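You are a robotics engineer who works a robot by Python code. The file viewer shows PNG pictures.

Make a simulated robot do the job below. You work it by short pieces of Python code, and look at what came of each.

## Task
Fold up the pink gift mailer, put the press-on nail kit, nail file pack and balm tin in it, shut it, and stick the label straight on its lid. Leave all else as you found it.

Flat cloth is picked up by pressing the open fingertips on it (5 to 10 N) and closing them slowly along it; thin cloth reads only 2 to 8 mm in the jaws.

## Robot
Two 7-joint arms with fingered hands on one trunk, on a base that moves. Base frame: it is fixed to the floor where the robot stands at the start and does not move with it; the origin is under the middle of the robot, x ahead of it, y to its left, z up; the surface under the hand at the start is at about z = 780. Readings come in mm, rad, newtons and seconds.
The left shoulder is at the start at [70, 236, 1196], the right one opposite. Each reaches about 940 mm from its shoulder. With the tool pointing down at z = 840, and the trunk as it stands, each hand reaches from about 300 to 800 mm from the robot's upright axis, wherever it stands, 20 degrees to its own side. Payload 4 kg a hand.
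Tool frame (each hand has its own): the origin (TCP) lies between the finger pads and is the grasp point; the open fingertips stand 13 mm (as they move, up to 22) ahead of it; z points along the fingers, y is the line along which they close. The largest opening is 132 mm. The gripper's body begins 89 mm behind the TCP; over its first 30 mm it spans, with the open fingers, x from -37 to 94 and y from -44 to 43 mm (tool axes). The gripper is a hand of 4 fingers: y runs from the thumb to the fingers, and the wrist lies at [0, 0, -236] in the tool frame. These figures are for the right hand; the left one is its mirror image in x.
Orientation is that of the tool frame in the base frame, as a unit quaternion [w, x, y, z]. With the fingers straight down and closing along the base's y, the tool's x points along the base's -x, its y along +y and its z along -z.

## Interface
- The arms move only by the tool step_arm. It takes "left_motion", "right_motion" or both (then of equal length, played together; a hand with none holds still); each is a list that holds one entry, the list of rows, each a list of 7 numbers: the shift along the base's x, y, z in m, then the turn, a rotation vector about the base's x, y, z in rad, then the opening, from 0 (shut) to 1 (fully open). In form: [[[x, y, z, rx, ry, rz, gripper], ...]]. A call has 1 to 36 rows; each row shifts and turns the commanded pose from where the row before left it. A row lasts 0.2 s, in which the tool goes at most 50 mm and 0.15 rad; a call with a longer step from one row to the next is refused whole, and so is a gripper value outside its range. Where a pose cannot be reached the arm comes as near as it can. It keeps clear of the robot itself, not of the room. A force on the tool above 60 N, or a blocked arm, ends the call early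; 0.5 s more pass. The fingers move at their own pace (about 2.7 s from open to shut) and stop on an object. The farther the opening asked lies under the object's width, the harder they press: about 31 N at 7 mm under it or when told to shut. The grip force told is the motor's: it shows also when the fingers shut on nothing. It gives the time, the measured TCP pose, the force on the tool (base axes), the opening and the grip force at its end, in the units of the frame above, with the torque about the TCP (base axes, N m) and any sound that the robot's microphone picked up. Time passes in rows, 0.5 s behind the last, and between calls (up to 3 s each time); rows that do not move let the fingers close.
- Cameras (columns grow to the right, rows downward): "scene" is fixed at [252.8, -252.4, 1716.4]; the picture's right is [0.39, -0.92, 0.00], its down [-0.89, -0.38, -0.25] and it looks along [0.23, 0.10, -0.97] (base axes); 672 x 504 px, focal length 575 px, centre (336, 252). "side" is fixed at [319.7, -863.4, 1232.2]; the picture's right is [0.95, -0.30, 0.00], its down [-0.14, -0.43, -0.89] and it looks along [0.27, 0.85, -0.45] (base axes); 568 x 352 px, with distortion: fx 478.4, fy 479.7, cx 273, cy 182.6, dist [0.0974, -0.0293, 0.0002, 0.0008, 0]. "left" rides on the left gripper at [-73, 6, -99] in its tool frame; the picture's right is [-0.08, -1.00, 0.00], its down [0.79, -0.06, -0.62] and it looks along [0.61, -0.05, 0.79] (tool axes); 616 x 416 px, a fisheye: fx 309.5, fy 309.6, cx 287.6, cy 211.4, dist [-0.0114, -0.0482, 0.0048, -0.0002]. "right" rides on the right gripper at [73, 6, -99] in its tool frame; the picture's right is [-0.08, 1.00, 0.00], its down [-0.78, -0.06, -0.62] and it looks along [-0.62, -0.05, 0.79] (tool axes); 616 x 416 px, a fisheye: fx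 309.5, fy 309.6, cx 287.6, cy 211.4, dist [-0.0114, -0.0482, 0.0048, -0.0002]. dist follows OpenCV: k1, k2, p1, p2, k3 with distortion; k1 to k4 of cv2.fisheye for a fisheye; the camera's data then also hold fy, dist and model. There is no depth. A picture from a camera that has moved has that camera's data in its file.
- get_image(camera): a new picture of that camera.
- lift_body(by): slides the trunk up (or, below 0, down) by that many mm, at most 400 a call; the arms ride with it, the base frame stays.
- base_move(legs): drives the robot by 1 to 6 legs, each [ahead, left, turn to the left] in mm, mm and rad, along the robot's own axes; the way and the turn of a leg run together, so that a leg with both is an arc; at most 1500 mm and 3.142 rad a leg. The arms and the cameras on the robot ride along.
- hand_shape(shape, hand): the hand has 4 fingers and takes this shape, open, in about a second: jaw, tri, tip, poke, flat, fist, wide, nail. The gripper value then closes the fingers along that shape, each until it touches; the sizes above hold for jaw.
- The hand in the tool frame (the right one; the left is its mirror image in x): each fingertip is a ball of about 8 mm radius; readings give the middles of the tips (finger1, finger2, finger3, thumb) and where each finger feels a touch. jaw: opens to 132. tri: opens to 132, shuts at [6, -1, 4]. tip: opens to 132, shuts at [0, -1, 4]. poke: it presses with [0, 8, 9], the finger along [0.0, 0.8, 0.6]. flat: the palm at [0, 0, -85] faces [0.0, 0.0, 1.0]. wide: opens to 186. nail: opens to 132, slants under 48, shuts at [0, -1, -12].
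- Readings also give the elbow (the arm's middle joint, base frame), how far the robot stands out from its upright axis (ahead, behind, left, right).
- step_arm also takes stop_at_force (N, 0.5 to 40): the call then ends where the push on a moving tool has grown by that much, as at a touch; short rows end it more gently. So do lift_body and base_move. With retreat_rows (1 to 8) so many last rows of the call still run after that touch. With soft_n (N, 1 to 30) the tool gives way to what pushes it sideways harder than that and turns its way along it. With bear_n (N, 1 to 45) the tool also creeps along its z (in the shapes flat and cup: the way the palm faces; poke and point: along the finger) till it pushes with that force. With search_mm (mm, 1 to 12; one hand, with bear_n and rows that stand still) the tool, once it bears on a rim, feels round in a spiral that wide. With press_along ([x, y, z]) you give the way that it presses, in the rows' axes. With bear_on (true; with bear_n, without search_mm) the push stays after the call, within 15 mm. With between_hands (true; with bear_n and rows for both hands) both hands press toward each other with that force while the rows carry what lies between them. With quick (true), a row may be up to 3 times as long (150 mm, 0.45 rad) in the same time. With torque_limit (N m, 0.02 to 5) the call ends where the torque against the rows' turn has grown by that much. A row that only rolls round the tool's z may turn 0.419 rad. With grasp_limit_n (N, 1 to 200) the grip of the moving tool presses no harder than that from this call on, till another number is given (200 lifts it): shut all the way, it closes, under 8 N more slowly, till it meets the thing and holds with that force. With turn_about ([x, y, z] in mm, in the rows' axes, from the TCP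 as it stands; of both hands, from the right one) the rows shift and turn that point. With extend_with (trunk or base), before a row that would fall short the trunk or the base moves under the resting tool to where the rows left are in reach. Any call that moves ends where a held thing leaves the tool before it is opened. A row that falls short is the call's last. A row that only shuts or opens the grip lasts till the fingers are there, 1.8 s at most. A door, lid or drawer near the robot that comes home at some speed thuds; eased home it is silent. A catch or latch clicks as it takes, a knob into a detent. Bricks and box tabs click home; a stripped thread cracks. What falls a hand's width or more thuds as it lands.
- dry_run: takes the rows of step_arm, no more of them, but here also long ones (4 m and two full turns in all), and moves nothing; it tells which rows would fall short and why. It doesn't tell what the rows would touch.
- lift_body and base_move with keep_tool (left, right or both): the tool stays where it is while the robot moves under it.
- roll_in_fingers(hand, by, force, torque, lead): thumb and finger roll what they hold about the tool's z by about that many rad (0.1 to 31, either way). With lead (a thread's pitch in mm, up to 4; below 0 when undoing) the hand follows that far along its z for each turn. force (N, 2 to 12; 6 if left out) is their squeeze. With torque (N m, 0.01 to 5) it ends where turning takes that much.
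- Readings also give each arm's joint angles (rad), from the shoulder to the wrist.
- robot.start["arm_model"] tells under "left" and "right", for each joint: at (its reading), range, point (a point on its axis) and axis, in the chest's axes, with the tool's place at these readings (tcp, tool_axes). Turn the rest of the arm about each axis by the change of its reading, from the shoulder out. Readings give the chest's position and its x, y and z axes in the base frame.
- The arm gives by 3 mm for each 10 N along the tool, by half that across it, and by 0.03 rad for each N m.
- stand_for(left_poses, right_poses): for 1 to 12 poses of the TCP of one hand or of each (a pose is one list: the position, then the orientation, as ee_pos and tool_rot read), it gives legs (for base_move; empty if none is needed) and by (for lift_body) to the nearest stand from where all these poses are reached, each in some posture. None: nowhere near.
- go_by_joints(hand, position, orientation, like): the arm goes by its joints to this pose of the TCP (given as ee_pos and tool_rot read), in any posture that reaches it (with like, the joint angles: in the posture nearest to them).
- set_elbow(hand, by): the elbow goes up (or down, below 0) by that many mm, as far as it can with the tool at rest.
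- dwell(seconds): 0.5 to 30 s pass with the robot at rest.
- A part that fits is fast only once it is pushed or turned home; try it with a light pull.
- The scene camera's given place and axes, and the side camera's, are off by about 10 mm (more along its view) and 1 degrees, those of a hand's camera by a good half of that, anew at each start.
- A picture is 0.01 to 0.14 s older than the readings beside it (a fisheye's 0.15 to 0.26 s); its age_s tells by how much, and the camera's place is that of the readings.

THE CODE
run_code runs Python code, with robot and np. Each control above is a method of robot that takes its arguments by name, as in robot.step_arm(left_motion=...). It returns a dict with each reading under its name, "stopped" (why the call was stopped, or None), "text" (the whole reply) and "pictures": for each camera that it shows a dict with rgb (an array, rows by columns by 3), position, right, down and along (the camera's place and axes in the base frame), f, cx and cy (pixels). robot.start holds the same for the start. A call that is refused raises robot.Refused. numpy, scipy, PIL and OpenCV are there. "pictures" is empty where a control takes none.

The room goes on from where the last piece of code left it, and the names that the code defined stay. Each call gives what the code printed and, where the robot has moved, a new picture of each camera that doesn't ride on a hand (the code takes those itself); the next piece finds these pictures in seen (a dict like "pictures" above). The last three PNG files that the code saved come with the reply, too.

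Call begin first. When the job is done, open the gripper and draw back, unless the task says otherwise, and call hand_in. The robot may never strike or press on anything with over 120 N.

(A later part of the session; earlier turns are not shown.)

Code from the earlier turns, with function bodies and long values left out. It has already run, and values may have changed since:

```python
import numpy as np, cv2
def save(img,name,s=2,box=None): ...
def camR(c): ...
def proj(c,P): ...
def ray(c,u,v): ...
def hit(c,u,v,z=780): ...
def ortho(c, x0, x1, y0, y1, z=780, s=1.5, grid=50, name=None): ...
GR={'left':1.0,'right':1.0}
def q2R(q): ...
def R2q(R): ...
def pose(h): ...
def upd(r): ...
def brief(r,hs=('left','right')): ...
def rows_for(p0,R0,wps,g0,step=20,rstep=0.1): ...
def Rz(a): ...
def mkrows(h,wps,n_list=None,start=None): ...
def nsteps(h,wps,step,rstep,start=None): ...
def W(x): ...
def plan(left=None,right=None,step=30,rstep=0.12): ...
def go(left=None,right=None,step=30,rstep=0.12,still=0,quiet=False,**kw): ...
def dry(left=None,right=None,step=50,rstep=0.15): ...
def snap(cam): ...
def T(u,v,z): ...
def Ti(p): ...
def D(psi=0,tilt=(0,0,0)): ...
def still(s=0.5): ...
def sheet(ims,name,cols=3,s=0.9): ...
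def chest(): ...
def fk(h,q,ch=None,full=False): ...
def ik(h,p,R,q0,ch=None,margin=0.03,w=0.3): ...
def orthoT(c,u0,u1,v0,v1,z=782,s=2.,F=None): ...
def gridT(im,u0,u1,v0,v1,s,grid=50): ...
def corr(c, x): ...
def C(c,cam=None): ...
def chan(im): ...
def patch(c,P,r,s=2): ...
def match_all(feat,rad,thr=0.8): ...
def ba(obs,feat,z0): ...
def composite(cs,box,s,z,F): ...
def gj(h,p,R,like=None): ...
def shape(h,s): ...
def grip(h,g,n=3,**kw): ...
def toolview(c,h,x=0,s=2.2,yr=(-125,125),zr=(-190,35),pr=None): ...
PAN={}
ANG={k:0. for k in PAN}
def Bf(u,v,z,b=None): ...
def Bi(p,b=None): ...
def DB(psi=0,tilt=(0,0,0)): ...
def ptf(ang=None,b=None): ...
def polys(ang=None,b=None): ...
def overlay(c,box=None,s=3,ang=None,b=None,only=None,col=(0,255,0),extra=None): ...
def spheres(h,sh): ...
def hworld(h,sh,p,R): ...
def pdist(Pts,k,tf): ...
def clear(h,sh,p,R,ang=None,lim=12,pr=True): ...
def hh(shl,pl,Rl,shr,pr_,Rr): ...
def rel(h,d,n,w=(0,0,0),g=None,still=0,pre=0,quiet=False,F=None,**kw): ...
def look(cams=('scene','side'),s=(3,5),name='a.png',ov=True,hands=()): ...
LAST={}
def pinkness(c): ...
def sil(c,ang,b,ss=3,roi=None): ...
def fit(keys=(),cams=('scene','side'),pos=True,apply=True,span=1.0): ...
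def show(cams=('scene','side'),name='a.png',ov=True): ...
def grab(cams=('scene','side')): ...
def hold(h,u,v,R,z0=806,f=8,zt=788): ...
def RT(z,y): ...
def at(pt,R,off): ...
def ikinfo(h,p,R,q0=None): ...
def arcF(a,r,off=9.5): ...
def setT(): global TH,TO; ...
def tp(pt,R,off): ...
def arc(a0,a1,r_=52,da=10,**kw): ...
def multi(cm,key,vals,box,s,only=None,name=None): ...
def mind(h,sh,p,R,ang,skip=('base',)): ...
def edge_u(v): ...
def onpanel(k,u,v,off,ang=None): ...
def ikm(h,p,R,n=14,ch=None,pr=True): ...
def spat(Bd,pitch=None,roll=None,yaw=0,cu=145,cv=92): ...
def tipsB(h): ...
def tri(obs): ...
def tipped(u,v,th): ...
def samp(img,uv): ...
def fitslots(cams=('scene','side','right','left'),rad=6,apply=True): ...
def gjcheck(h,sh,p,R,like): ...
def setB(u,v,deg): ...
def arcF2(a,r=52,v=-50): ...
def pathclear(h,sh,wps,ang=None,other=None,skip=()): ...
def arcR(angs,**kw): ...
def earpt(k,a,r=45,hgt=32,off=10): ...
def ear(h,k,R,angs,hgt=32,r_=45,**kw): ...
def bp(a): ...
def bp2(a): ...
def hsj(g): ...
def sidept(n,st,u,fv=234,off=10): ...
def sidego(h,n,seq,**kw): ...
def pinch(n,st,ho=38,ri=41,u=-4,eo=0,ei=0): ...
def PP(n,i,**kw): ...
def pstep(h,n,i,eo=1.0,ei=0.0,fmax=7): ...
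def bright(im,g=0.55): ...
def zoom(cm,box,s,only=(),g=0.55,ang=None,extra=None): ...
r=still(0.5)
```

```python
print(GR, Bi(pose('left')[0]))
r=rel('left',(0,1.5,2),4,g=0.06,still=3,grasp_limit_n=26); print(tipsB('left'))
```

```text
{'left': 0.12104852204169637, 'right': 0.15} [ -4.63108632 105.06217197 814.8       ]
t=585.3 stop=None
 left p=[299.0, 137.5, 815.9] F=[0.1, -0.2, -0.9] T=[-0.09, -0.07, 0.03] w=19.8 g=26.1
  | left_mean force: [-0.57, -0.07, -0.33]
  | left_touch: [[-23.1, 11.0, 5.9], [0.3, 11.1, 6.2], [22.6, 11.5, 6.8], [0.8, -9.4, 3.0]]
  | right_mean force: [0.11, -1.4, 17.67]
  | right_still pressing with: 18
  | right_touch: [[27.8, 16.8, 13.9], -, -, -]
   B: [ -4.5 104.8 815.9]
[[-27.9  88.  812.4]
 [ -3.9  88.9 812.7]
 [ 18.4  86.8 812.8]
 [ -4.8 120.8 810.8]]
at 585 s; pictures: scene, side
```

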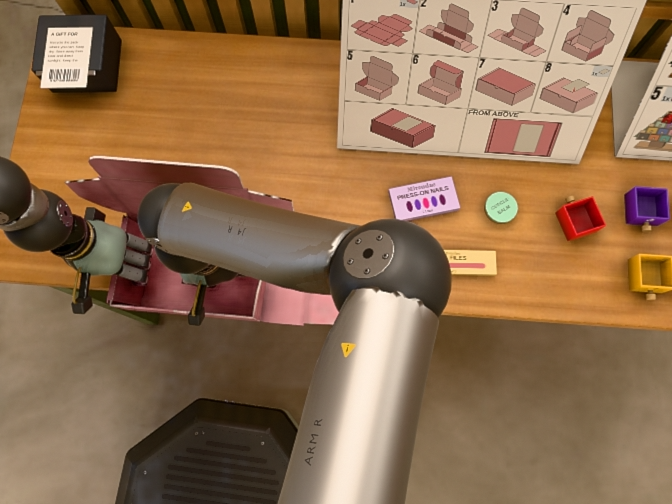

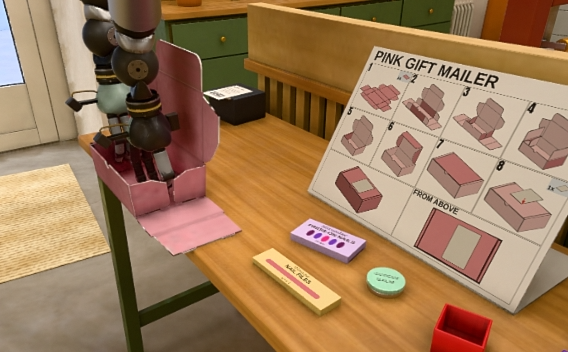

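```python
grab(('scene','side','left','right'))
sheet([zoom('left',(200,20,380,200),5,g=0.5),zoom('right',(450,40,616,300),3.5,g=0.4)],'b.png',cols=2,s=1)
sheet([zoom('left',(200,200,380,400),4.5,g=0.5),zoom('scene',(70,190,170,320),7,g=0.5)],'a.png',cols=2,s=1)
print({k:v for k,v in PAN.items() if k in('OL','SL','IL','FL','BL')})
```

```text
{'FL': ('F', (0, 111), (1, 0), [(-72, 111), (-72, 175), (-119, 175), (-133, 150), (-135.5, 111)]), 'BL': ('B', (0, 111), (1, 0), [(72, 111), (72, 175), (119, 175), (133, 150), (135.5, 111)]), 'OL': ('base', (0, 113), (1, 0), [(-70.5, 113), (70.5, 113), (70.5, 182), (-70.5, 182)]), 'SL': ('OL', (0, 182), (1, 0), [(-66, 182), (66, 182), (66, 188.5), (-66, 188.5)]), 'IL': ('SL', (0, 188.5), (1, 0), [(-66, 188.5), (66, 188.5), (63.5, 255), (-63.5, 255)])}
at 585 s; pictures: b.png, a.png
```

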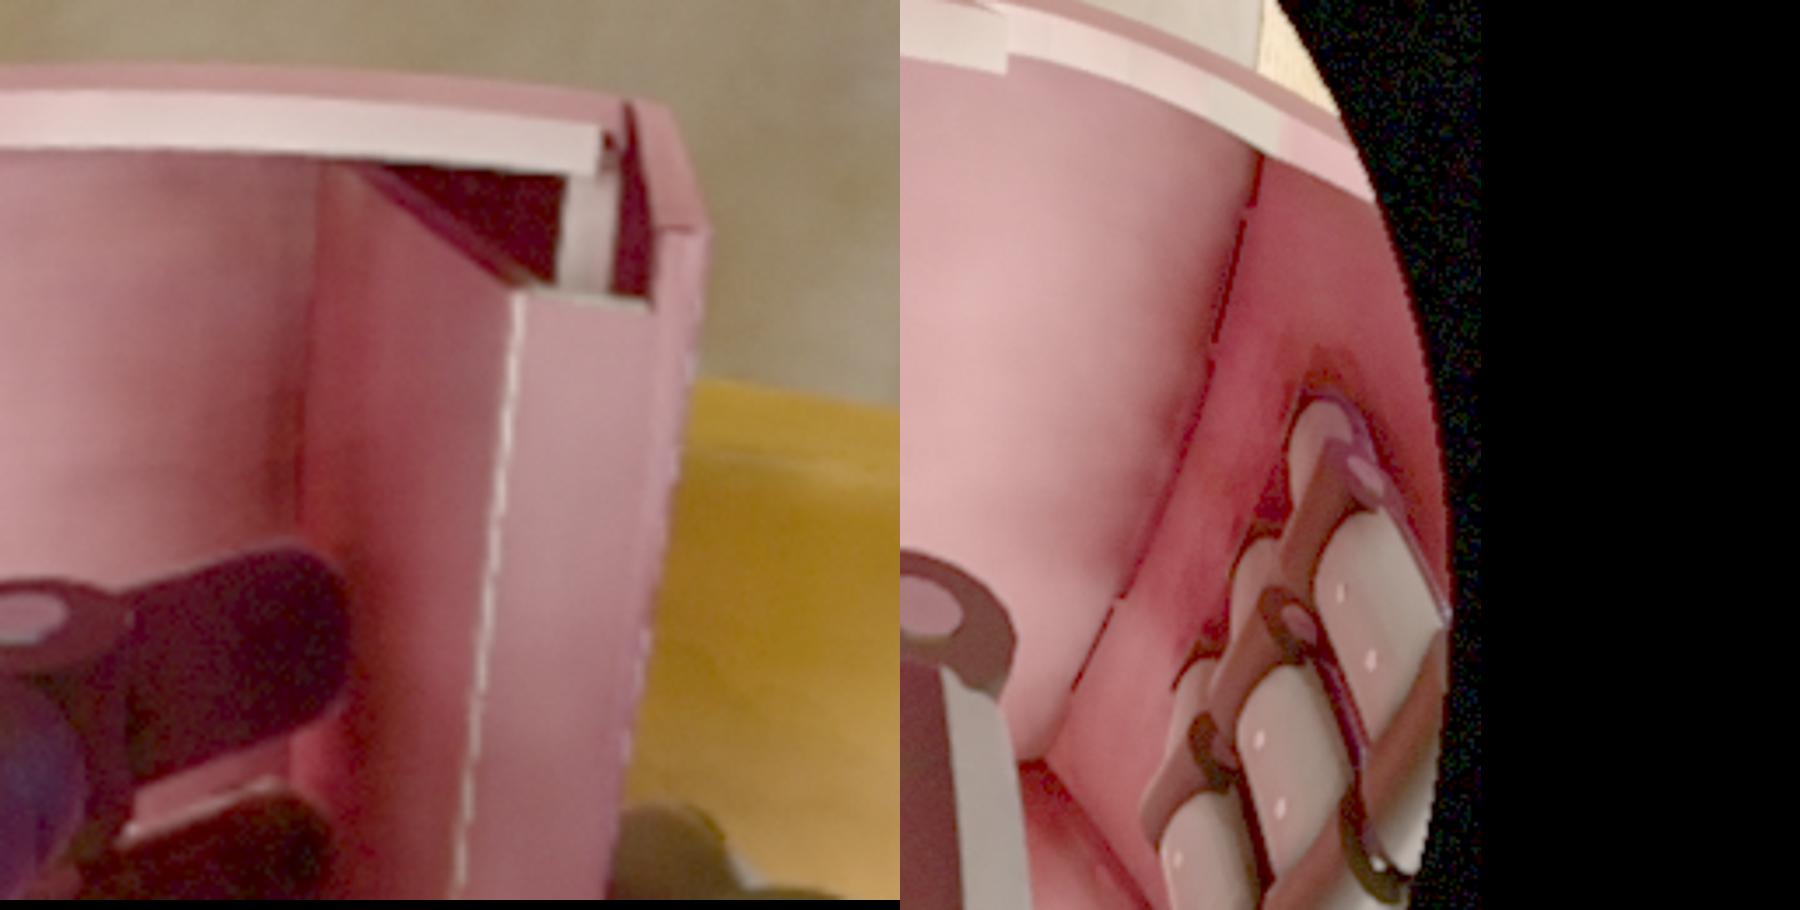

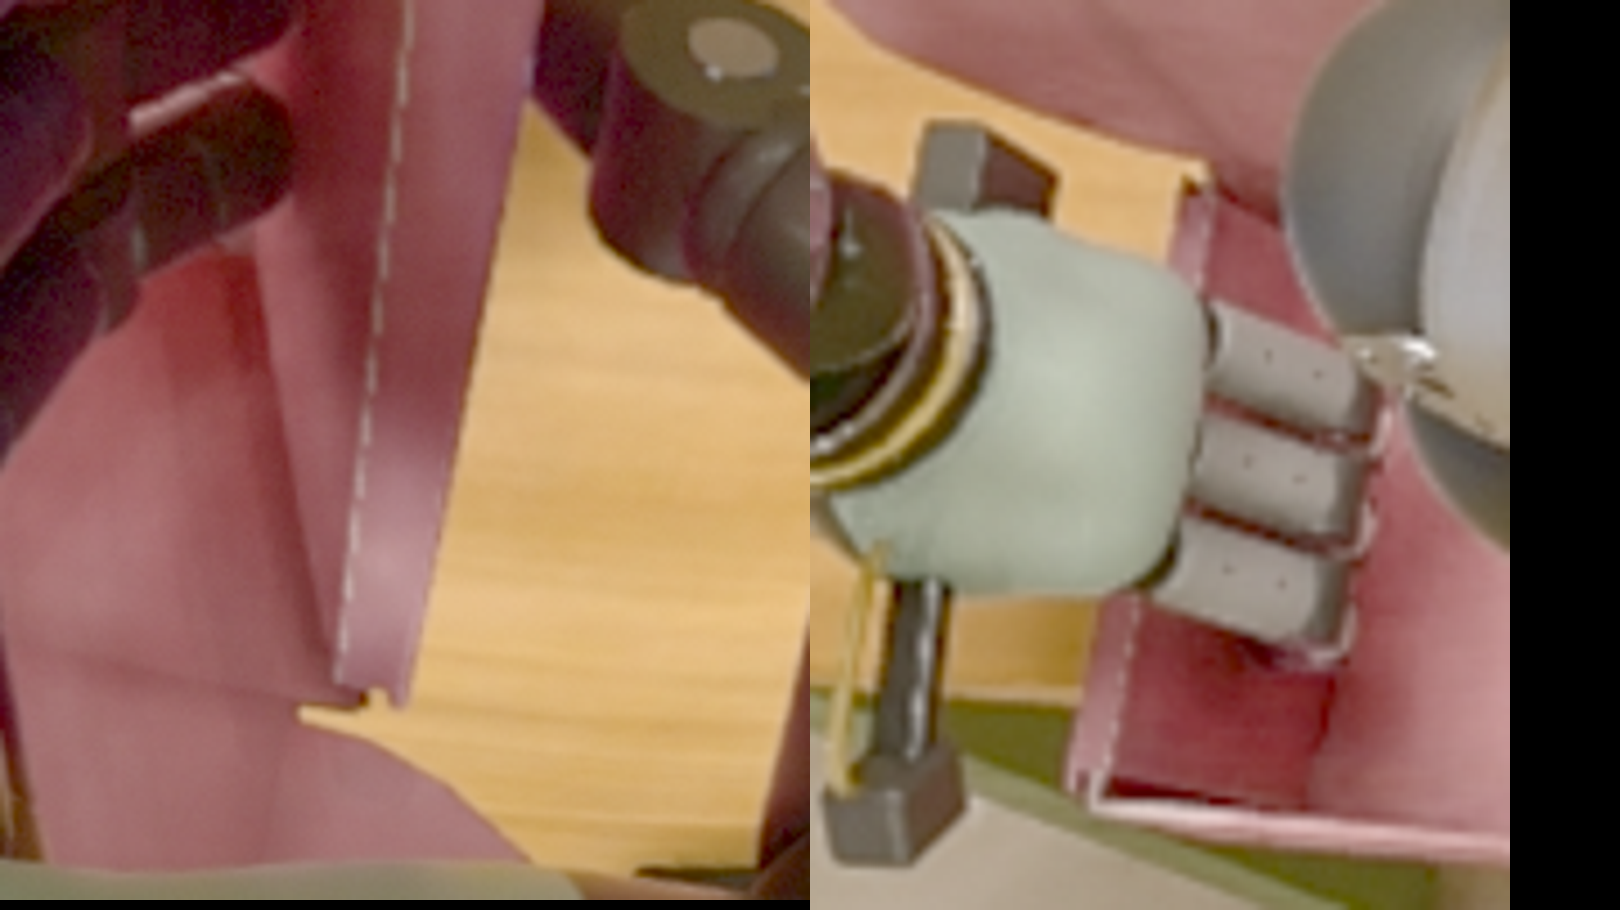

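```python
cR=LAST['right']; cL=LAST['left']
def zp(box,s,x,y,x0=0,y0=0): return (box[0]+(x-x0)/s-0.5, box[1]+(y-y0)/s-0.5)
for nm,(x,y) in dict(a=(1262,155),t1a=(1248,208),t1b=(1212,348),t2a=(1118,598),t2b=(1072,692),end=(1045,760)).items():
    u,v=zp((450,40),3.5,x,y,900); print(nm,Bi(hit(cR,u,v,781.7)).round(1))
for nm,(x,y) in dict(a=(318,170),b=(300,500)).items():
    u,v=zp((200,20),5,x,y); print('L',nm,Bi(hit(cL,u,v,781.7)).round(1))
for z in (846,848,850,852):
    print(z,[Bi(hit(cL,*zp((200,20),5,x,y),z)).round(1)[:2].tolist() for x,y in [(525,288),(655,300),(662,230),(708,232),(560,175),(615,172)]],[Bi(hit(cL,*zp((200,200),4.5,x,y),z)).round(1)[:2].tolist() for x,y in [(337,680),(405,705)]])
sheet([zoom('right',(520,80,580,160),11,g=0.45),zoom('right',(480,190,540,270),11,g=0.45)],'b.png',cols=2,s=1)
```

```text
a [-58.6  92.  781.7]
t1a [-49.4  90.6 781.7]
t1b [-25.   90.  781.7]
t2a [ 25.3  89.9 781.7]
t2b [ 48.7  89.8 781.7]
end [ 68.6  92.6 781.7]
L a [-60.   85.  781.7]
L b [-26.7  84.7 781.7]
846 [[-65.4, 107.7], [-65.6, 114.1], [-69.2, 114.0], [-69.5, 116.2], [-71.4, 108.9], [-71.9, 111.5]] [[74.5, 106.4], [79.1, 115.1]]
848 [[-65.9, 107.8], [-66.1, 114.0], [-69.6, 114.0], [-69.8, 116.1], [-71.7, 108.9], [-72.2, 111.5]] [[70.3, 106.5], [74.9, 115.0]]
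850 [[-66.3, 107.9], [-66.5, 114.0], [-70.0, 113.9], [-70.2, 116.0], [-72.0, 109.0], [-72.5, 111.5]] [[66.2, 106.7], [70.6, 114.9]]
852 [[-66.8, 108.0], [-67.0, 113.9], [-70.3, 113.8], [-70.6, 115.9], [-72.3, 109.1], [-72.8, 111.5]] [[62.0, 106.8], [66.3, 114.8]]
at 585 s; pictures: b.png
```

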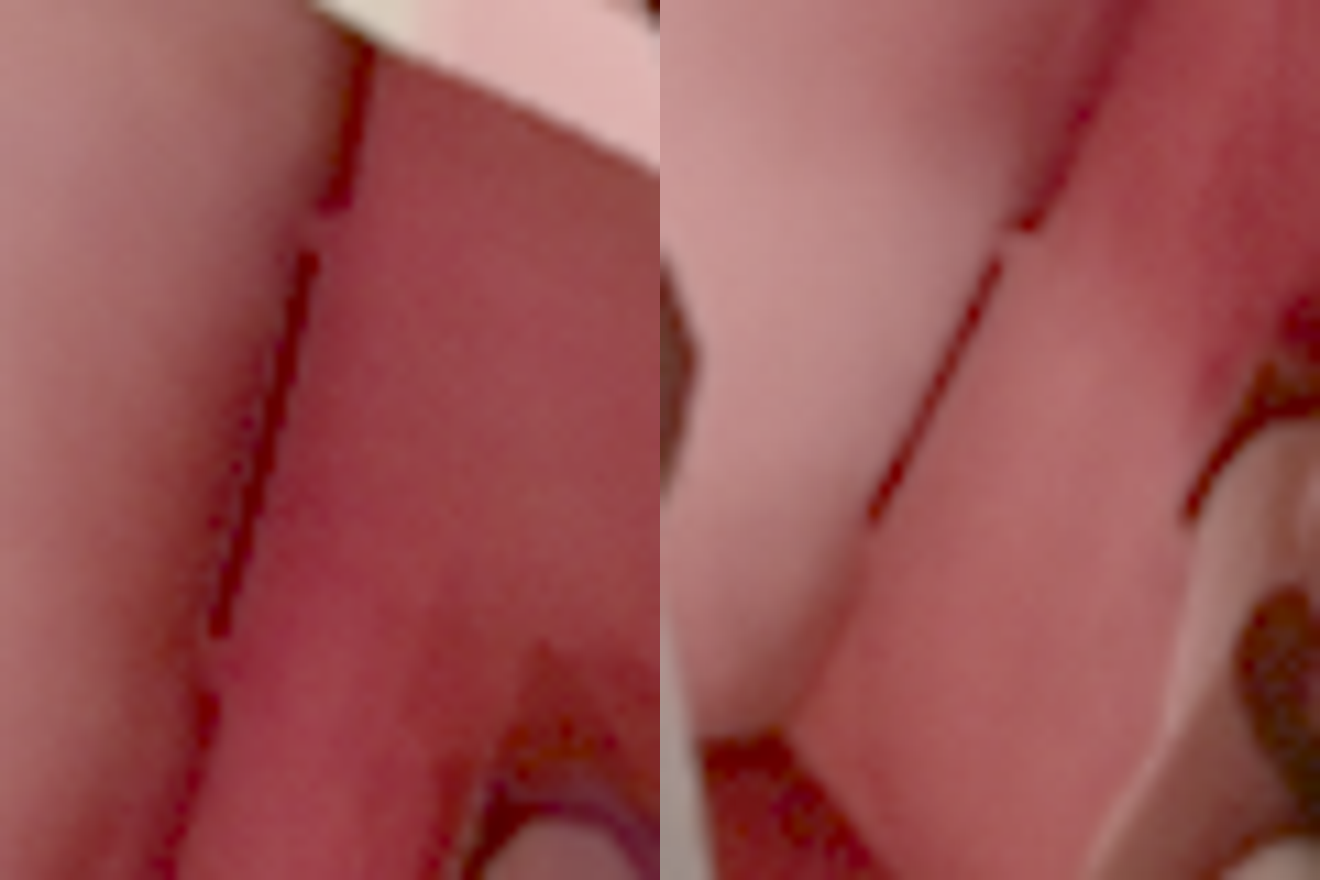

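```python
for k in range(3):
    r=rel('left',(0,0.7,0.7),3,w=(-0.07,0,0),still=2); print(np.round(r['left_fingertips'],1).tolist())
    if r['stopped'] or r['left_width']<14: break
grab(('left','right'))
sheet([zoom('left',(200,20,380,200),5,g=0.5),zoom('right',(450,40,616,300),3.5,g=0.4)],'b.png',cols=2,s=1)
```

```text
t=586.5 stop=None
 left p=[298.2, 139.7, 816.3] F=[-2.4, 2.7, -1.2] T=[0.01, 0.02, -0.01] w=17.3 g=25.8
  | left_mean force: [-0.77, 0.95, -1.51]
  | left_touch: [[-22.8, 9.0, 5.0], [0.3, 9.0, 5.5], [22.6, 8.7, 5.5], [0.5, -8.9, 3.0]]
  | right_mean force: [1.16, -0.67, 19.15]
  | right_still pressing with: 18
  | right_touch: [[27.3, 16.7, 14.3], -, -, -]
   B: [ -4.6 107.1 816.3]
[[-23.3, 14.0, 4.1], [-0.1, 15.2, 4.5], [23.3, 14.9, 5.7], [0.0, -15.9, 2.1]]
t=587.9 stop=None
 left p=[298.0, 141.5, 816.7] F=[-0.5, 4.4, -1.7] T=[0.1, 0.03, 0.02] w=15.1 g=26.3
  | left_mean force: [-1.31, 4.19, -1.25]
  | left_touch: [[-22.2, 7.3, 3.8], [0.4, 7.4, 4.2], [23.4, 7.1, 4.4], [-0.3, -8.0, 4.3]]
  | right_mean force: [1.63, -1.43, 18.9]
  | right_still pressing with: 18
  | right_touch: [[28.6, 15.4, 14.8], -, -, -]
   B: [ -4.2 108.9 816.7]
[[-22.6, 12.6, 4.3], [0.1, 13.1, 4.8], [22.7, 13.1, 4.6], [-0.4, -14.8, 1.6]]
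t=589.1 stop=None
 left p=[300.0, 141.5, 818.8] F=[-0.3, 5.7, -1.2] T=[0.11, 0.03, 0.02] w=14.5 g=25.6
  | left_mean force: [-1.4, 5.55, -1.53]
  | left_touch: [[-22.6, 5.7, 3.3], [0.1, 6.4, 2.4], [22.8, 5.6, 3.1], [0.3, -6.3, 3.8]]
  | right_mean force: [0.56, -1.94, 18.68]
  | right_still pressing with: 18
  | right_touch: [[28.1, 16.1, 14.1], -, -, -]
   B: [ -2.3 108.3 818.8]
[[-23.7, 11.4, 4.1], [0.1, 12.1, 3.9], [23.3, 11.8, 3.4], [-0.1, -12.8, 2.1]]
at 589 s; pictures: scene, side, b.png
```

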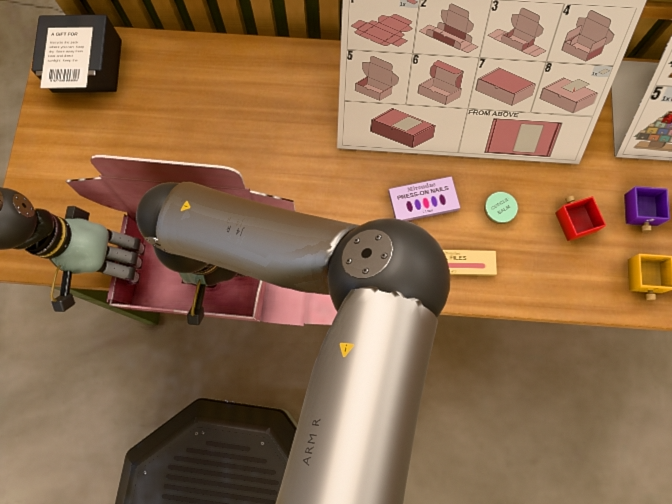

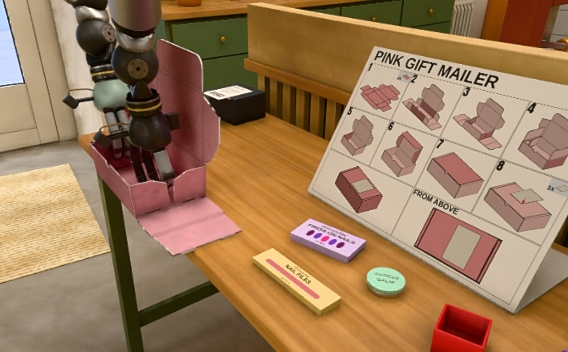

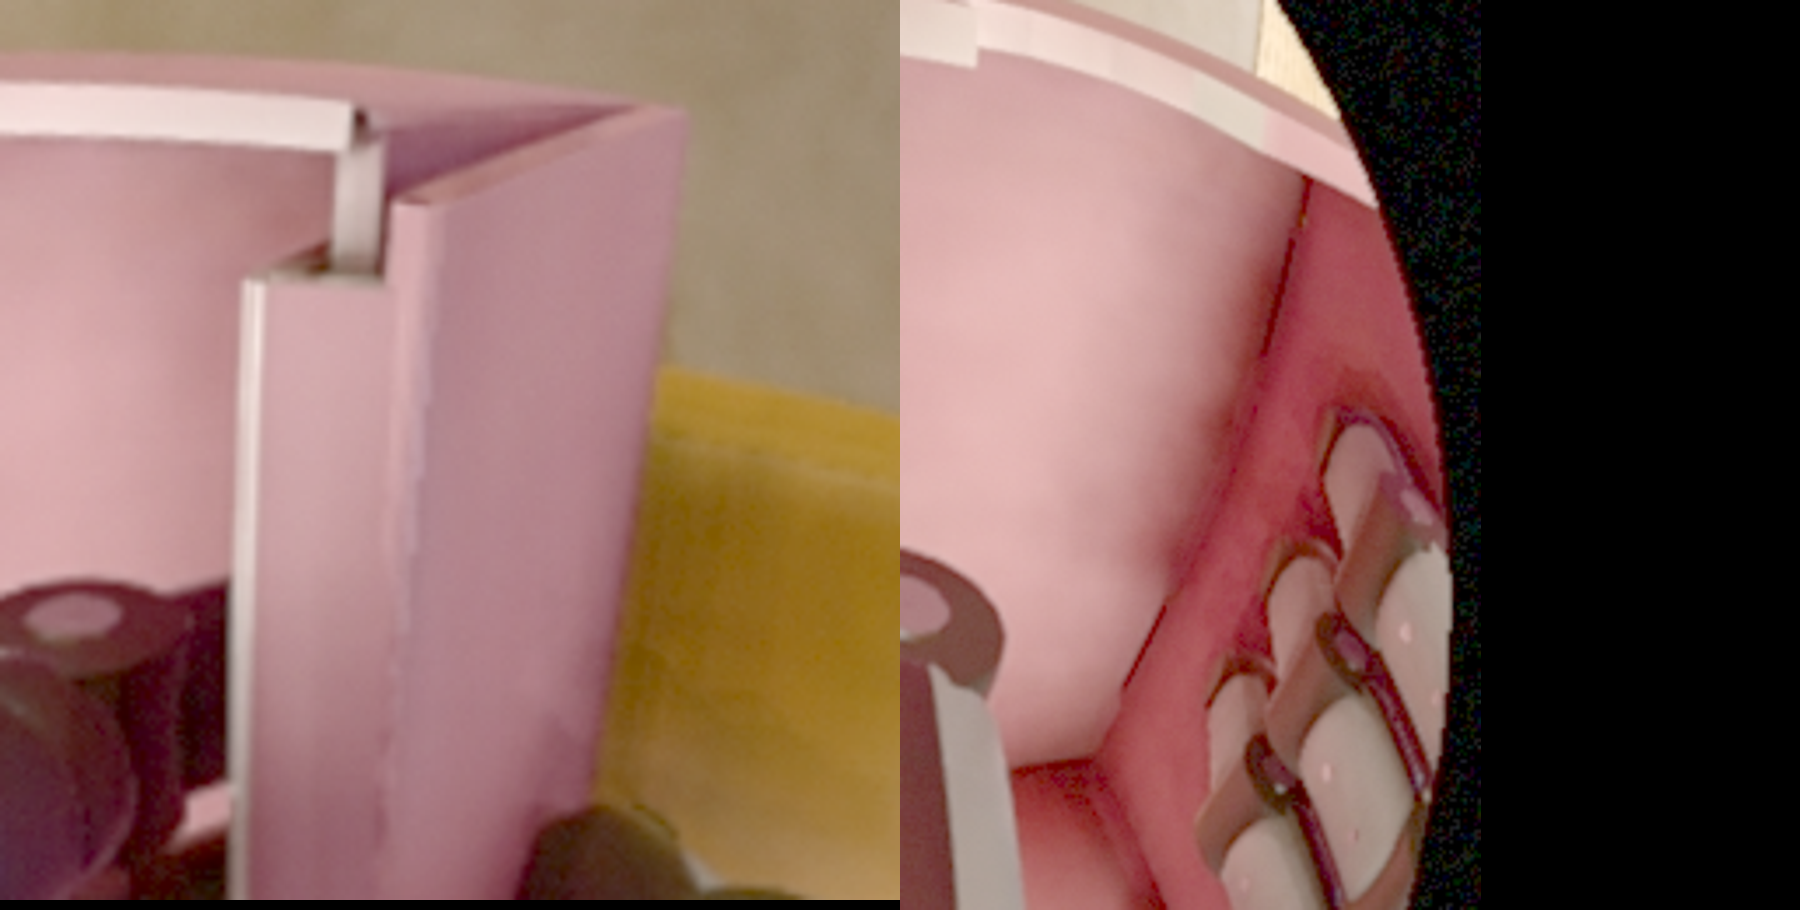

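```python
r=rel('left',(0,2,0),3,g=0.0,still=4,grasp_limit_n=30); print(np.round(r['left_fingertips'],1).tolist())
grab(('left','right'))
cR=LAST['right']
sheet([zoom('right',(530,80,590,160),11,g=0.45),zoom('right',(490,190,550,270),11,g=0.45)],'b.png',cols=2,s=1)
for nm,(x,y) in dict(a=(1306,180),y=(1303,218),t1a=(1292,240),t1b=(1263,355),t2a=(1167,605),t2b=(1125,690),end=(1098,755)).items():
    u,v=zp((450,40),3.5,x,y,900); print(nm,Bi(hit(cR,u,v,781.7)).round(1))
```

```text
t=590.7 stop=None
 left p=[300.0, 143.4, 817.7] F=[-0.7, 3.8, -2.0] T=[0.11, 0.01, 0.01] w=12.0 g=30.0
  | left_mean force: [-0.96, 3.39, -1.81]
  | left_touch: [[-22.5, 5.6, 2.3], [-0.4, 5.3, 2.2], [22.9, 5.3, 1.7], [0.8, -4.8, 2.9]]
  | right_mean force: [1.58, -1.96, 19.25]
  | right_still pressing with: 18
  | right_touch: [[28.3, 15.6, 13.7], -, -, -]
   B: [ -1.7 110.1 817.7]
[[-22.5, 9.8, 4.4], [0.4, 9.7, 3.5], [23.4, 11.2, 4.3], [0.0, -10.9, 1.1]]
a [-56.6 107.  781.7]
y [-49.9 108.1 781.7]
t1a [-45.4 105.9 781.7]
t1b [-23.8 105.8 781.7]
t2a [ 30.1 106.  781.7]
t2b [ 52.5 106.3 781.7]
end [ 72.5 109.5 781.7]
at 591 s; pictures: scene, side, b.png
```

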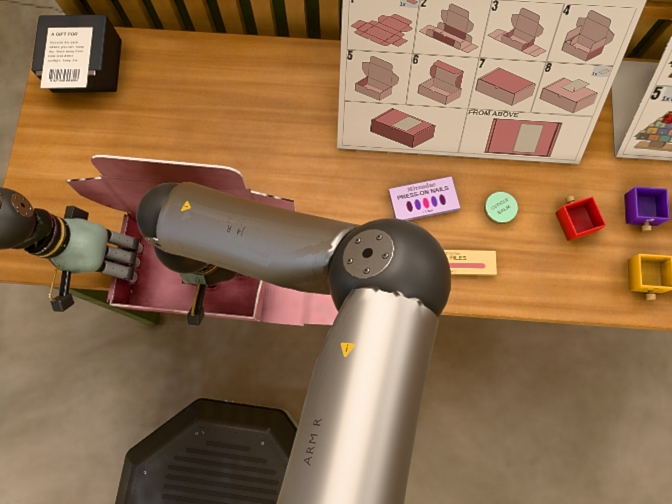

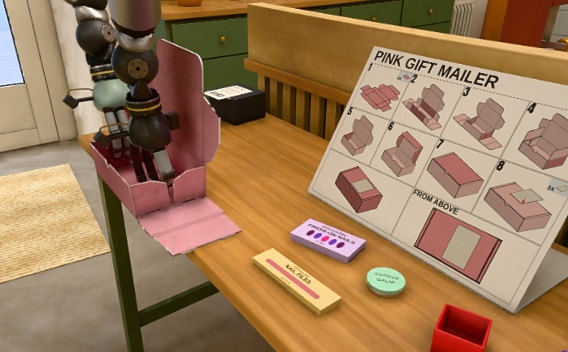

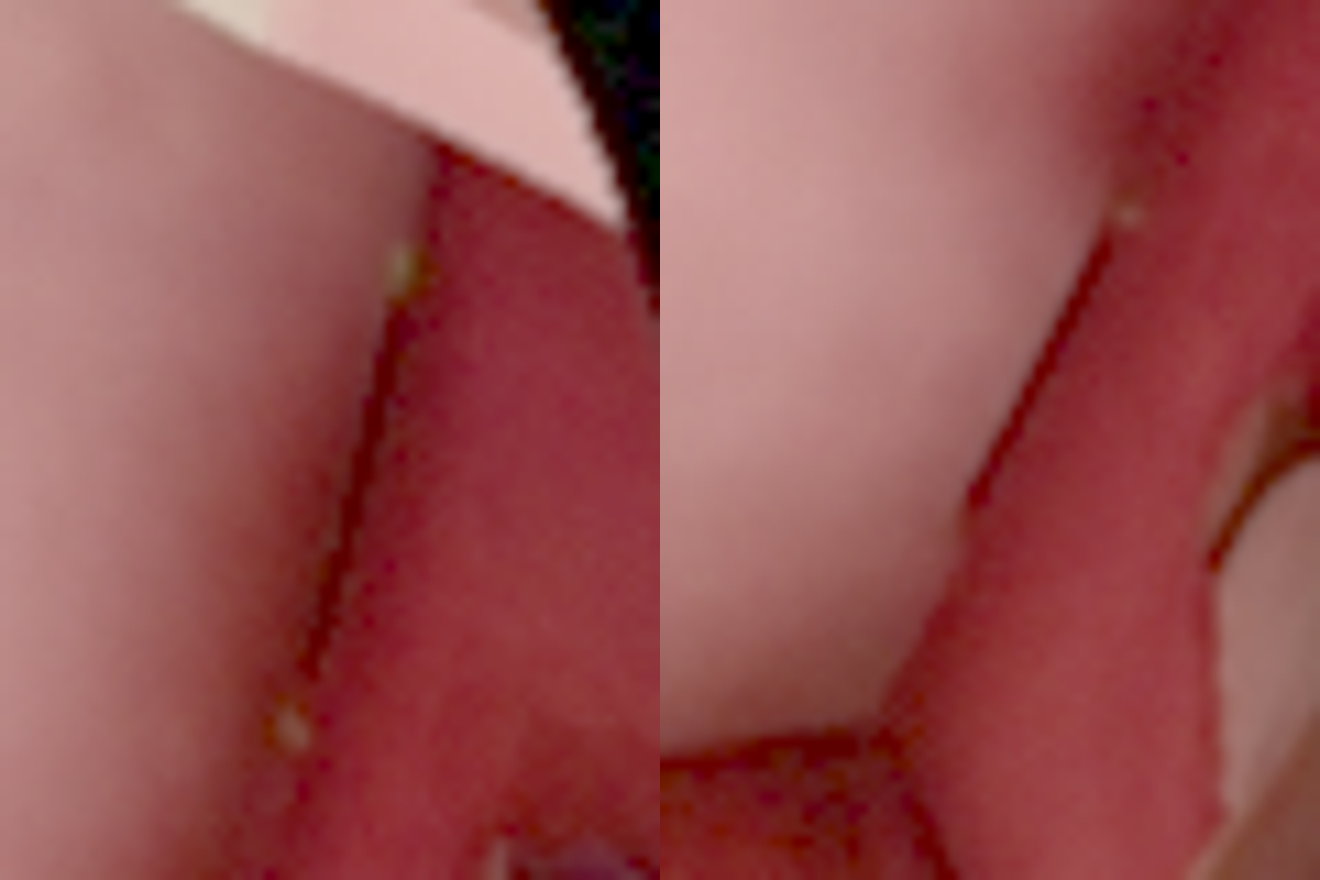

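```python
for k in range(3):
    r=rel('left',(0,0.3,-1),3,w=(0.06,0,0),still=2); print(np.round(r['left_fingertips'],1).tolist())
    if r['stopped'] or 'sound' in r['text']: break
grab(('left','right'))
sheet([zoom('right',(530,80,590,160),11,g=0.45),zoom('left',(200,20,380,200),5,g=0.5)],'b.png',cols=2,s=1)
```

```text
t=592.0 stop=None
 left p=[299.0, 143.0, 817.0] F=[-1.2, 2.6, -1.5] T=[0.05, 0.02, -0.01] w=11.9 g=29.3
  | left_mean force: [-1.1, 3.1, -0.99]
  | left_touch: [[-23.0, 5.3, 2.6], [0.0, 4.6, 2.6], [23.2, 4.4, 2.1], [-0.2, -5.5, 2.9]]
  | right_mean force: [1.6, -2.32, 19.14]
  | right_still pressing with: 18
  | right_touch: [[29.0, 16.2, 13.6], -, -, -]
   B: [ -2.8 110.  817. ]
[[-22.5, 9.8, 4.4], [0.4, 9.7, 3.5], [23.4, 11.2, 4.3], [0.0, -10.9, 1.1]]
t=593.0 stop=None
 left p=[299.1, 143.8, 816.9] F=[-0.7, 2.4, -0.5] T=[-0.03, -0.02, 0.03] w=11.5 g=29.6
  | left_mean force: [-0.82, 3.01, -0.81]
  | left_touch: [[-23.2, 5.2, 1.6], [0.3, 4.2, 3.4], [23.0, 5.1, 3.4], [0.0, -5.0, 3.4]]
  | right_mean force: [1.39, -2.25, 18.55]
  | right_still pressing with: 18
  | right_touch: [[28.1, 17.4, 14.3], -, -, -]
   B: [ -2.5 110.8 816.9]
[[-22.5, 9.8, 4.4], [0.4, 9.7, 3.5], [23.0, 10.0, 3.6], [0.0, -10.9, 1.1]]
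t=594.4 stop=None
 left p=[299.2, 143.6, 816.4] F=[-0.1, 2.1, -0.3] T=[0.0, 0.0, 0.01] w=11.3 g=30.4
  | left_mean force: [-0.19, 2.12, -0.66]
  | left_touch: [[-23.3, 3.9, 2.4], [-0.1, 4.5, 3.8], [22.9, 4.8, 3.0], [0.0, -4.8, 2.6]]
  | right_mean force: [0.6, -3.14, 17.81]
  | right_still pressing with: 18
  | right_touch: [[28.4, 18.1, 15.0], -, -, -]
   B: [ -2.4 110.6 816.4]
[[-22.5, 9.8, 4.4], [0.4, 9.7, 3.5], [23.0, 10.0, 3.6], [1.0, -11.0, 2.6]]
at 594 s; pictures: scene, side, b.png
```

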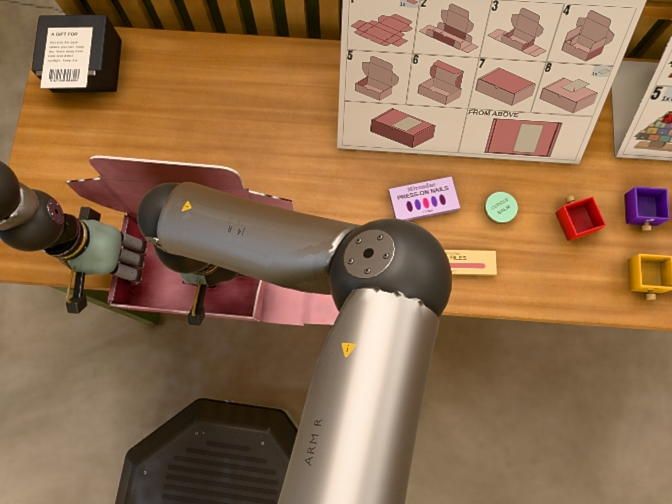

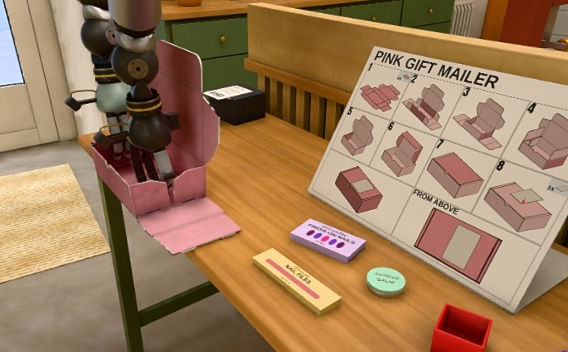

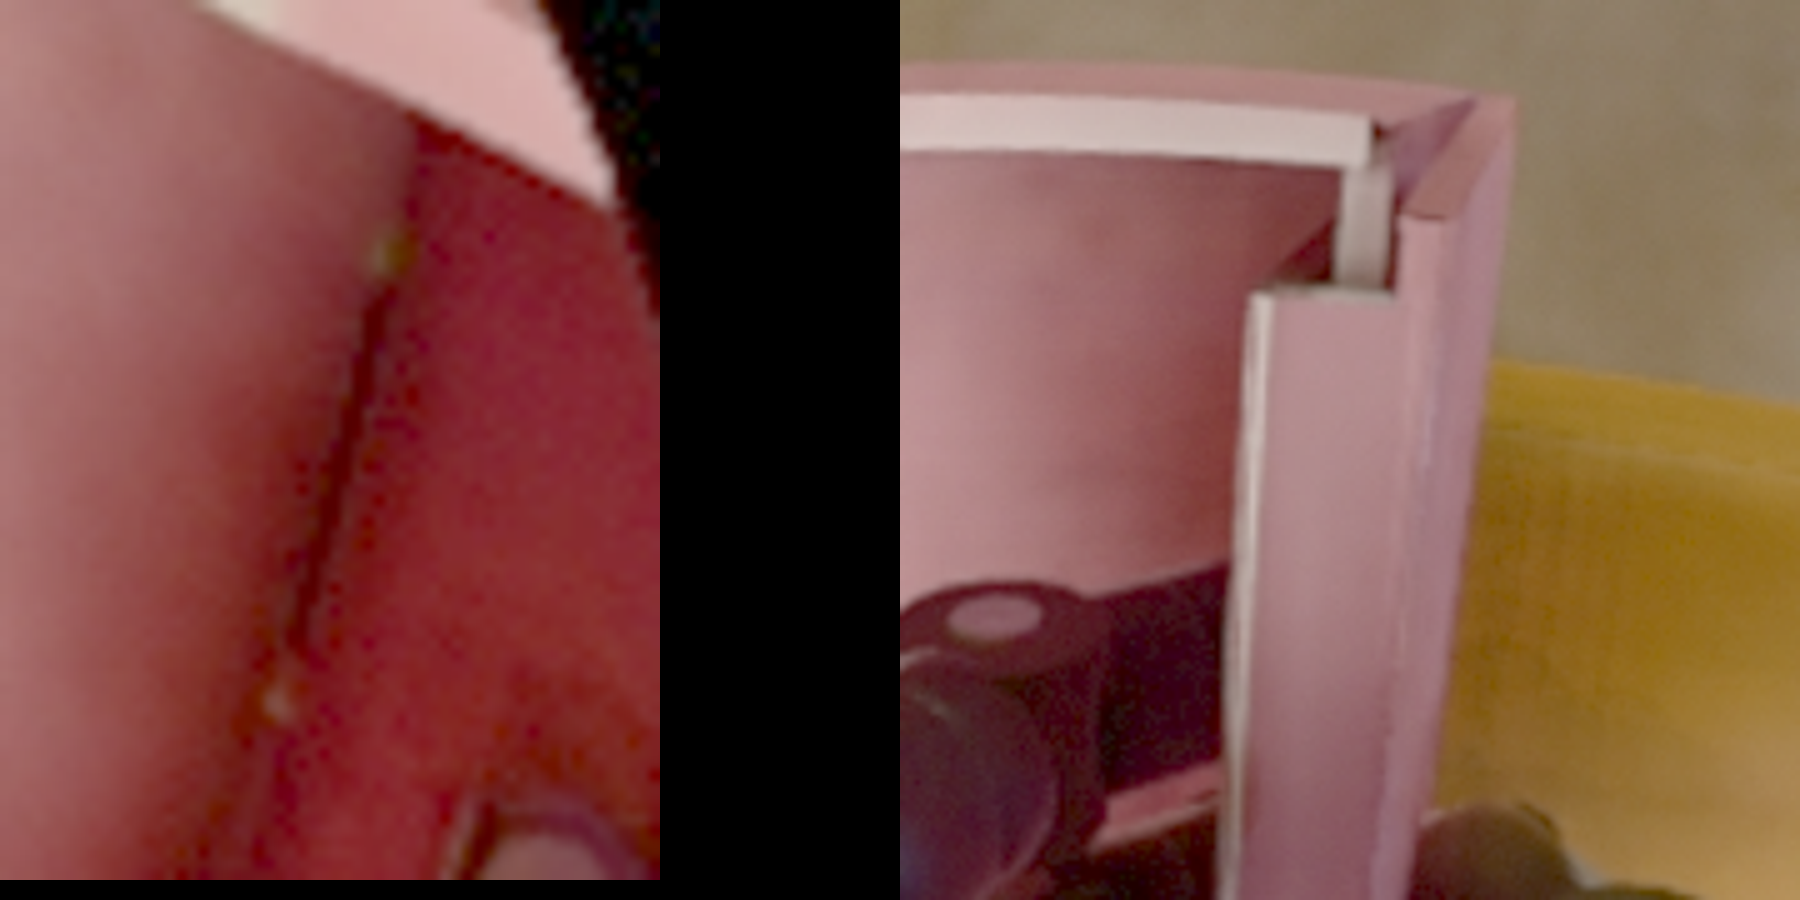

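```python
r=still(3); brief(r,('left',))
for g in (0.085,0.125,0.17):
    r=grip('left',g,3); brief(r,('left',)); print(np.round(r['left_fingertips'],1).tolist())
grab(('left','right'))
sheet([zoom('right',(450,40,616,300),3.5,g=0.4),zoom('left',(200,20,380,200),5,g=0.5)],'b.png',cols=2,s=1)
```

```text
t=597.4 stop=None
 left p=[299.4, 142.0, 816.1] F=[0.0, 1.7, -1.4] T=[-0.04, 0.01, -0.04] w=11.6 g=29.8
  | left_mean force: [-0.16, 1.48, -0.58]
  | left_touch: [[-22.7, 3.8, 3.4], [-0.4, 4.2, 3.2], [23.0, 5.4, 2.7], [-0.4, -4.8, 3.3]]
  | right_mean force: [0.44, -2.55, 17.56]
  | right_still pressing with: 18
  | right_touch: [[27.5, 16.7, 14.7], -, -, -]
t=598.5 stop=None
 left p=[299.1, 141.5, 816.4] F=[0.2, 0.5, -2.7] T=[0.04, -0.01, 0.01] w=11.8 g=0.1
  | left_mean force: [-0.18, 0.62, -3.87]
  | left_touch: [[-22.4, 4.0, 3.4], [0.8, 3.7, 3.8], [22.8, 3.9, 3.3], [0.6, -5.6, 4.1]]
  | right_mean force: [0.15, -1.99, 18.24]
  | right_still pressing with: 18
  | right_touch: [[28.5, 17.1, 14.2], -, -, -]
  | heard: click, click
[[-22.8, 11.6, 4.2], [-0.3, 10.2, 4.1], [23.0, 11.2, 3.6], [0.0, -13.8, 2.7]]
t=600.5 stop=None
 left p=[299.0, 143.2, 816.0] F=[-0.6, 0.5, 1.8] T=[0.0, 0.0, 0.0] w=16.0 g=0.1
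  | left_mean force: [-0.58, 1.0, -1.11]
  | left_touch: [-, -, -, [-0.3, -5.7, 3.0]]
  | right_mean force: [0.55, -2.07, 18.29]
  | right_still pressing with: 18
  | right_touch: [[28.1, 16.9, 14.3], -, -, -]
  | heard: click, click
[[-23.0, 12.4, 3.8], [0.3, 13.2, 2.5], [22.4, 13.6, 5.0], [-0.7, -14.0, 2.2]]
t=601.7 stop=None
 left p=[298.7, 141.6, 815.8] F=[-0.2, -0.8, 0.0] T=[-0.02, 0.01, -0.02] w=21.9 g=0.1
  | left_mean force: [-0.05, 0.16, 0.34]
  | right_mean force: [0.54, -2.12, 18.28]
  | right_still pressing with: 18
  | right_touch: [[28.7, 16.3, 13.5], -, -, -]
[[-23.3, 18.3, 4.5], [-0.3, 17.6, 5.2], [22.9, 18.4, 5.2], [0.2, -20.3, 3.6]]
at 602 s; pictures: scene, side, b.png
```

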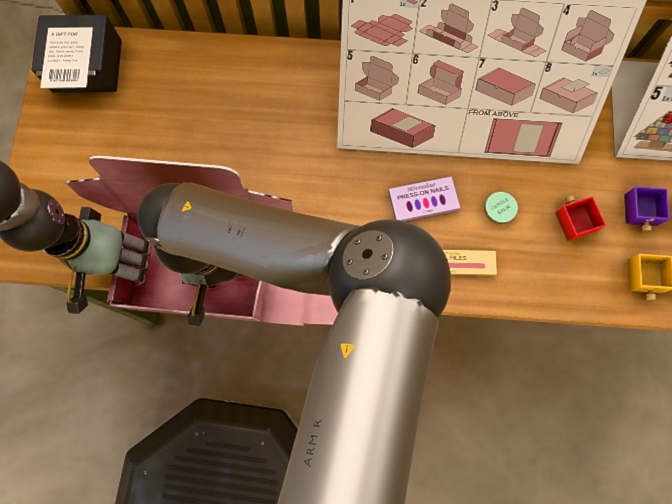

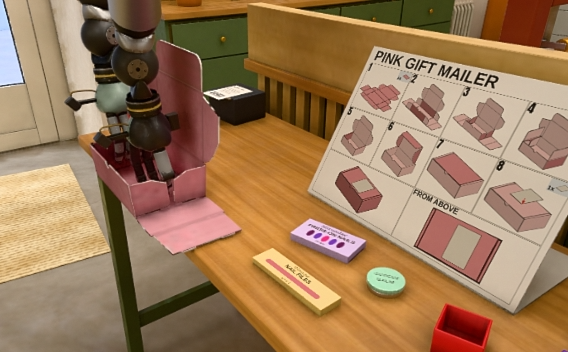

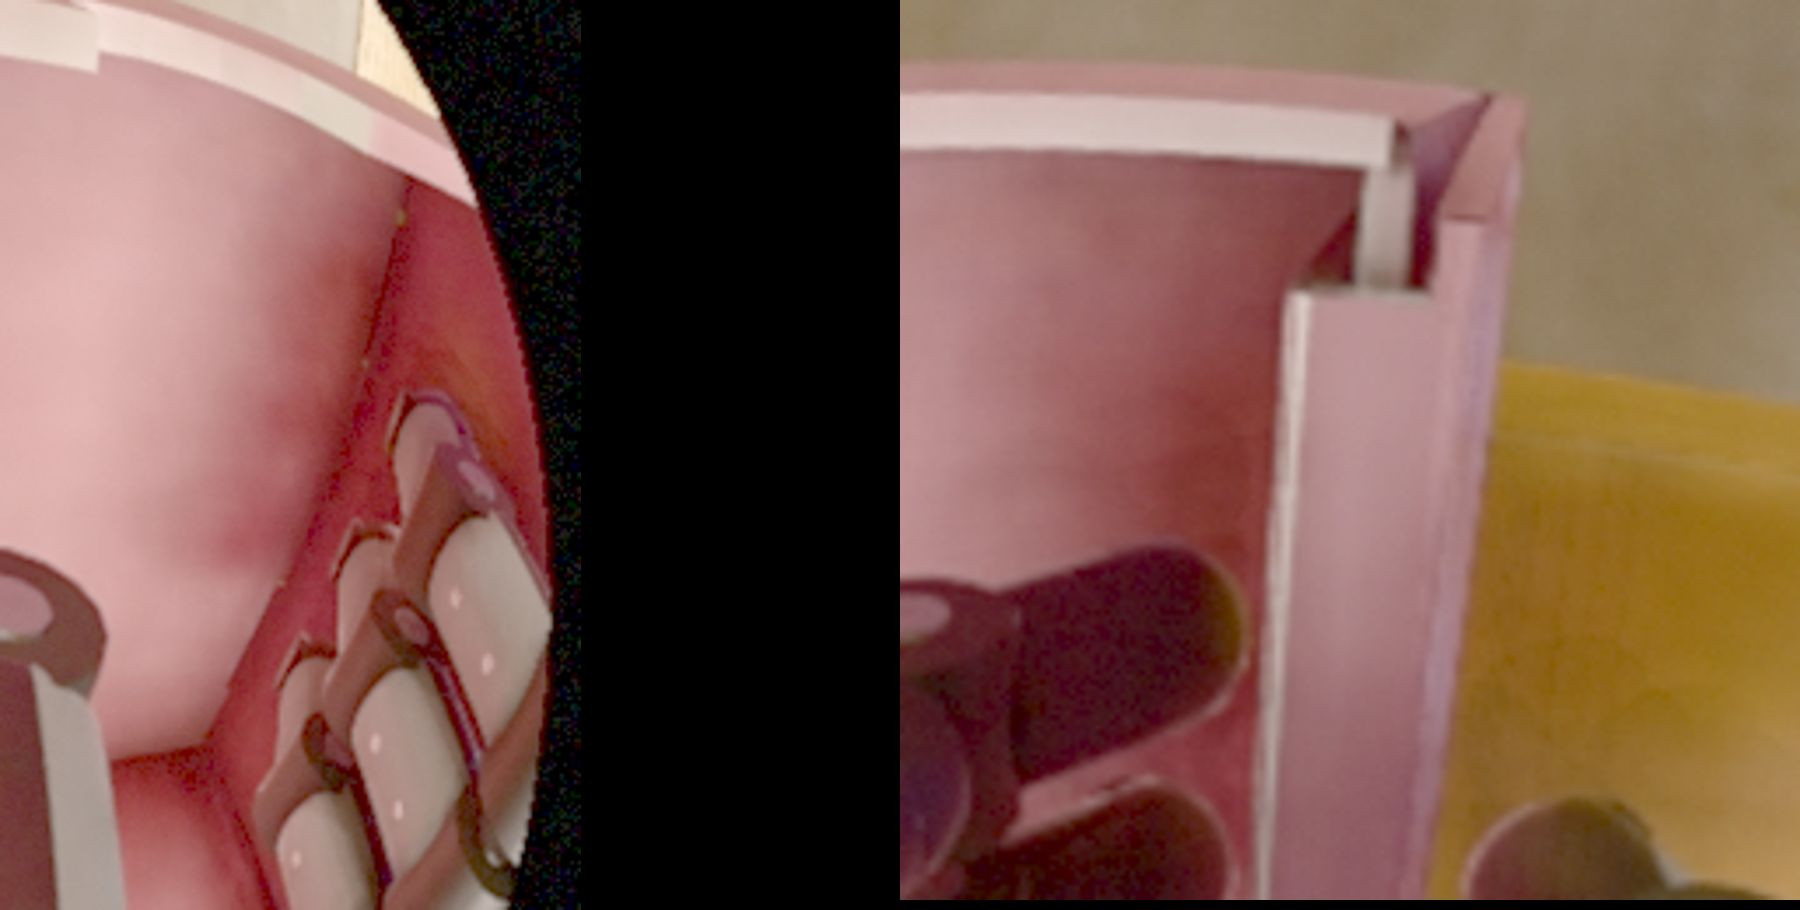

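```python
ANG.update(OL=90,SL=90,IL=90)
r=grip('left',0.25,2,grasp_limit_n=200)
r=rel('left',(0,0,40),3,quiet=True); r=rel('left',(0,0,70),3)
r=rel('right',(0,0,25),4); r=rel('right',(-10,0,100),4)
print(Bi(pose('left')[0]),Bi(pose('right')[0]))
grab(('scene','side','left','right')); show(('scene','side','left','right'))
```

```text
t=604.9 stop=None
 left p=[298.8, 141.7, 926.9] F=[0.4, -0.2, 1.5] T=[-0.03, 0.04, 0.0] w=33.2 g=0.1
  | right_still pressing with: 18
  | right_touch: [[27.9, 17.6, 13.7], -, -, -]
   B: [ -3.4 108.9 926.9]
t=606.2 stop=None
 right p=[355.8, -3.8, 817.3] F=[0.5, 0.3, -0.2] T=[-0.03, -0.06, 0.03] w=20.0 g=0.1
   B: [  6.1 -47.1 817.3]
t=607.8 stop=None
 right p=[344.1, -7.8, 916.9] F=[-0.5, 0.6, 0.2] T=[0.01, -0.03, 0.02] w=19.6 g=0.0
   B: [ -6.3 -47.3 916.9]
[ -2.32893672 109.25742014 925.7       ] [ -6.28559846 -47.31762522 916.9       ]
at 608 s; pictures: scene, side, a.png
```

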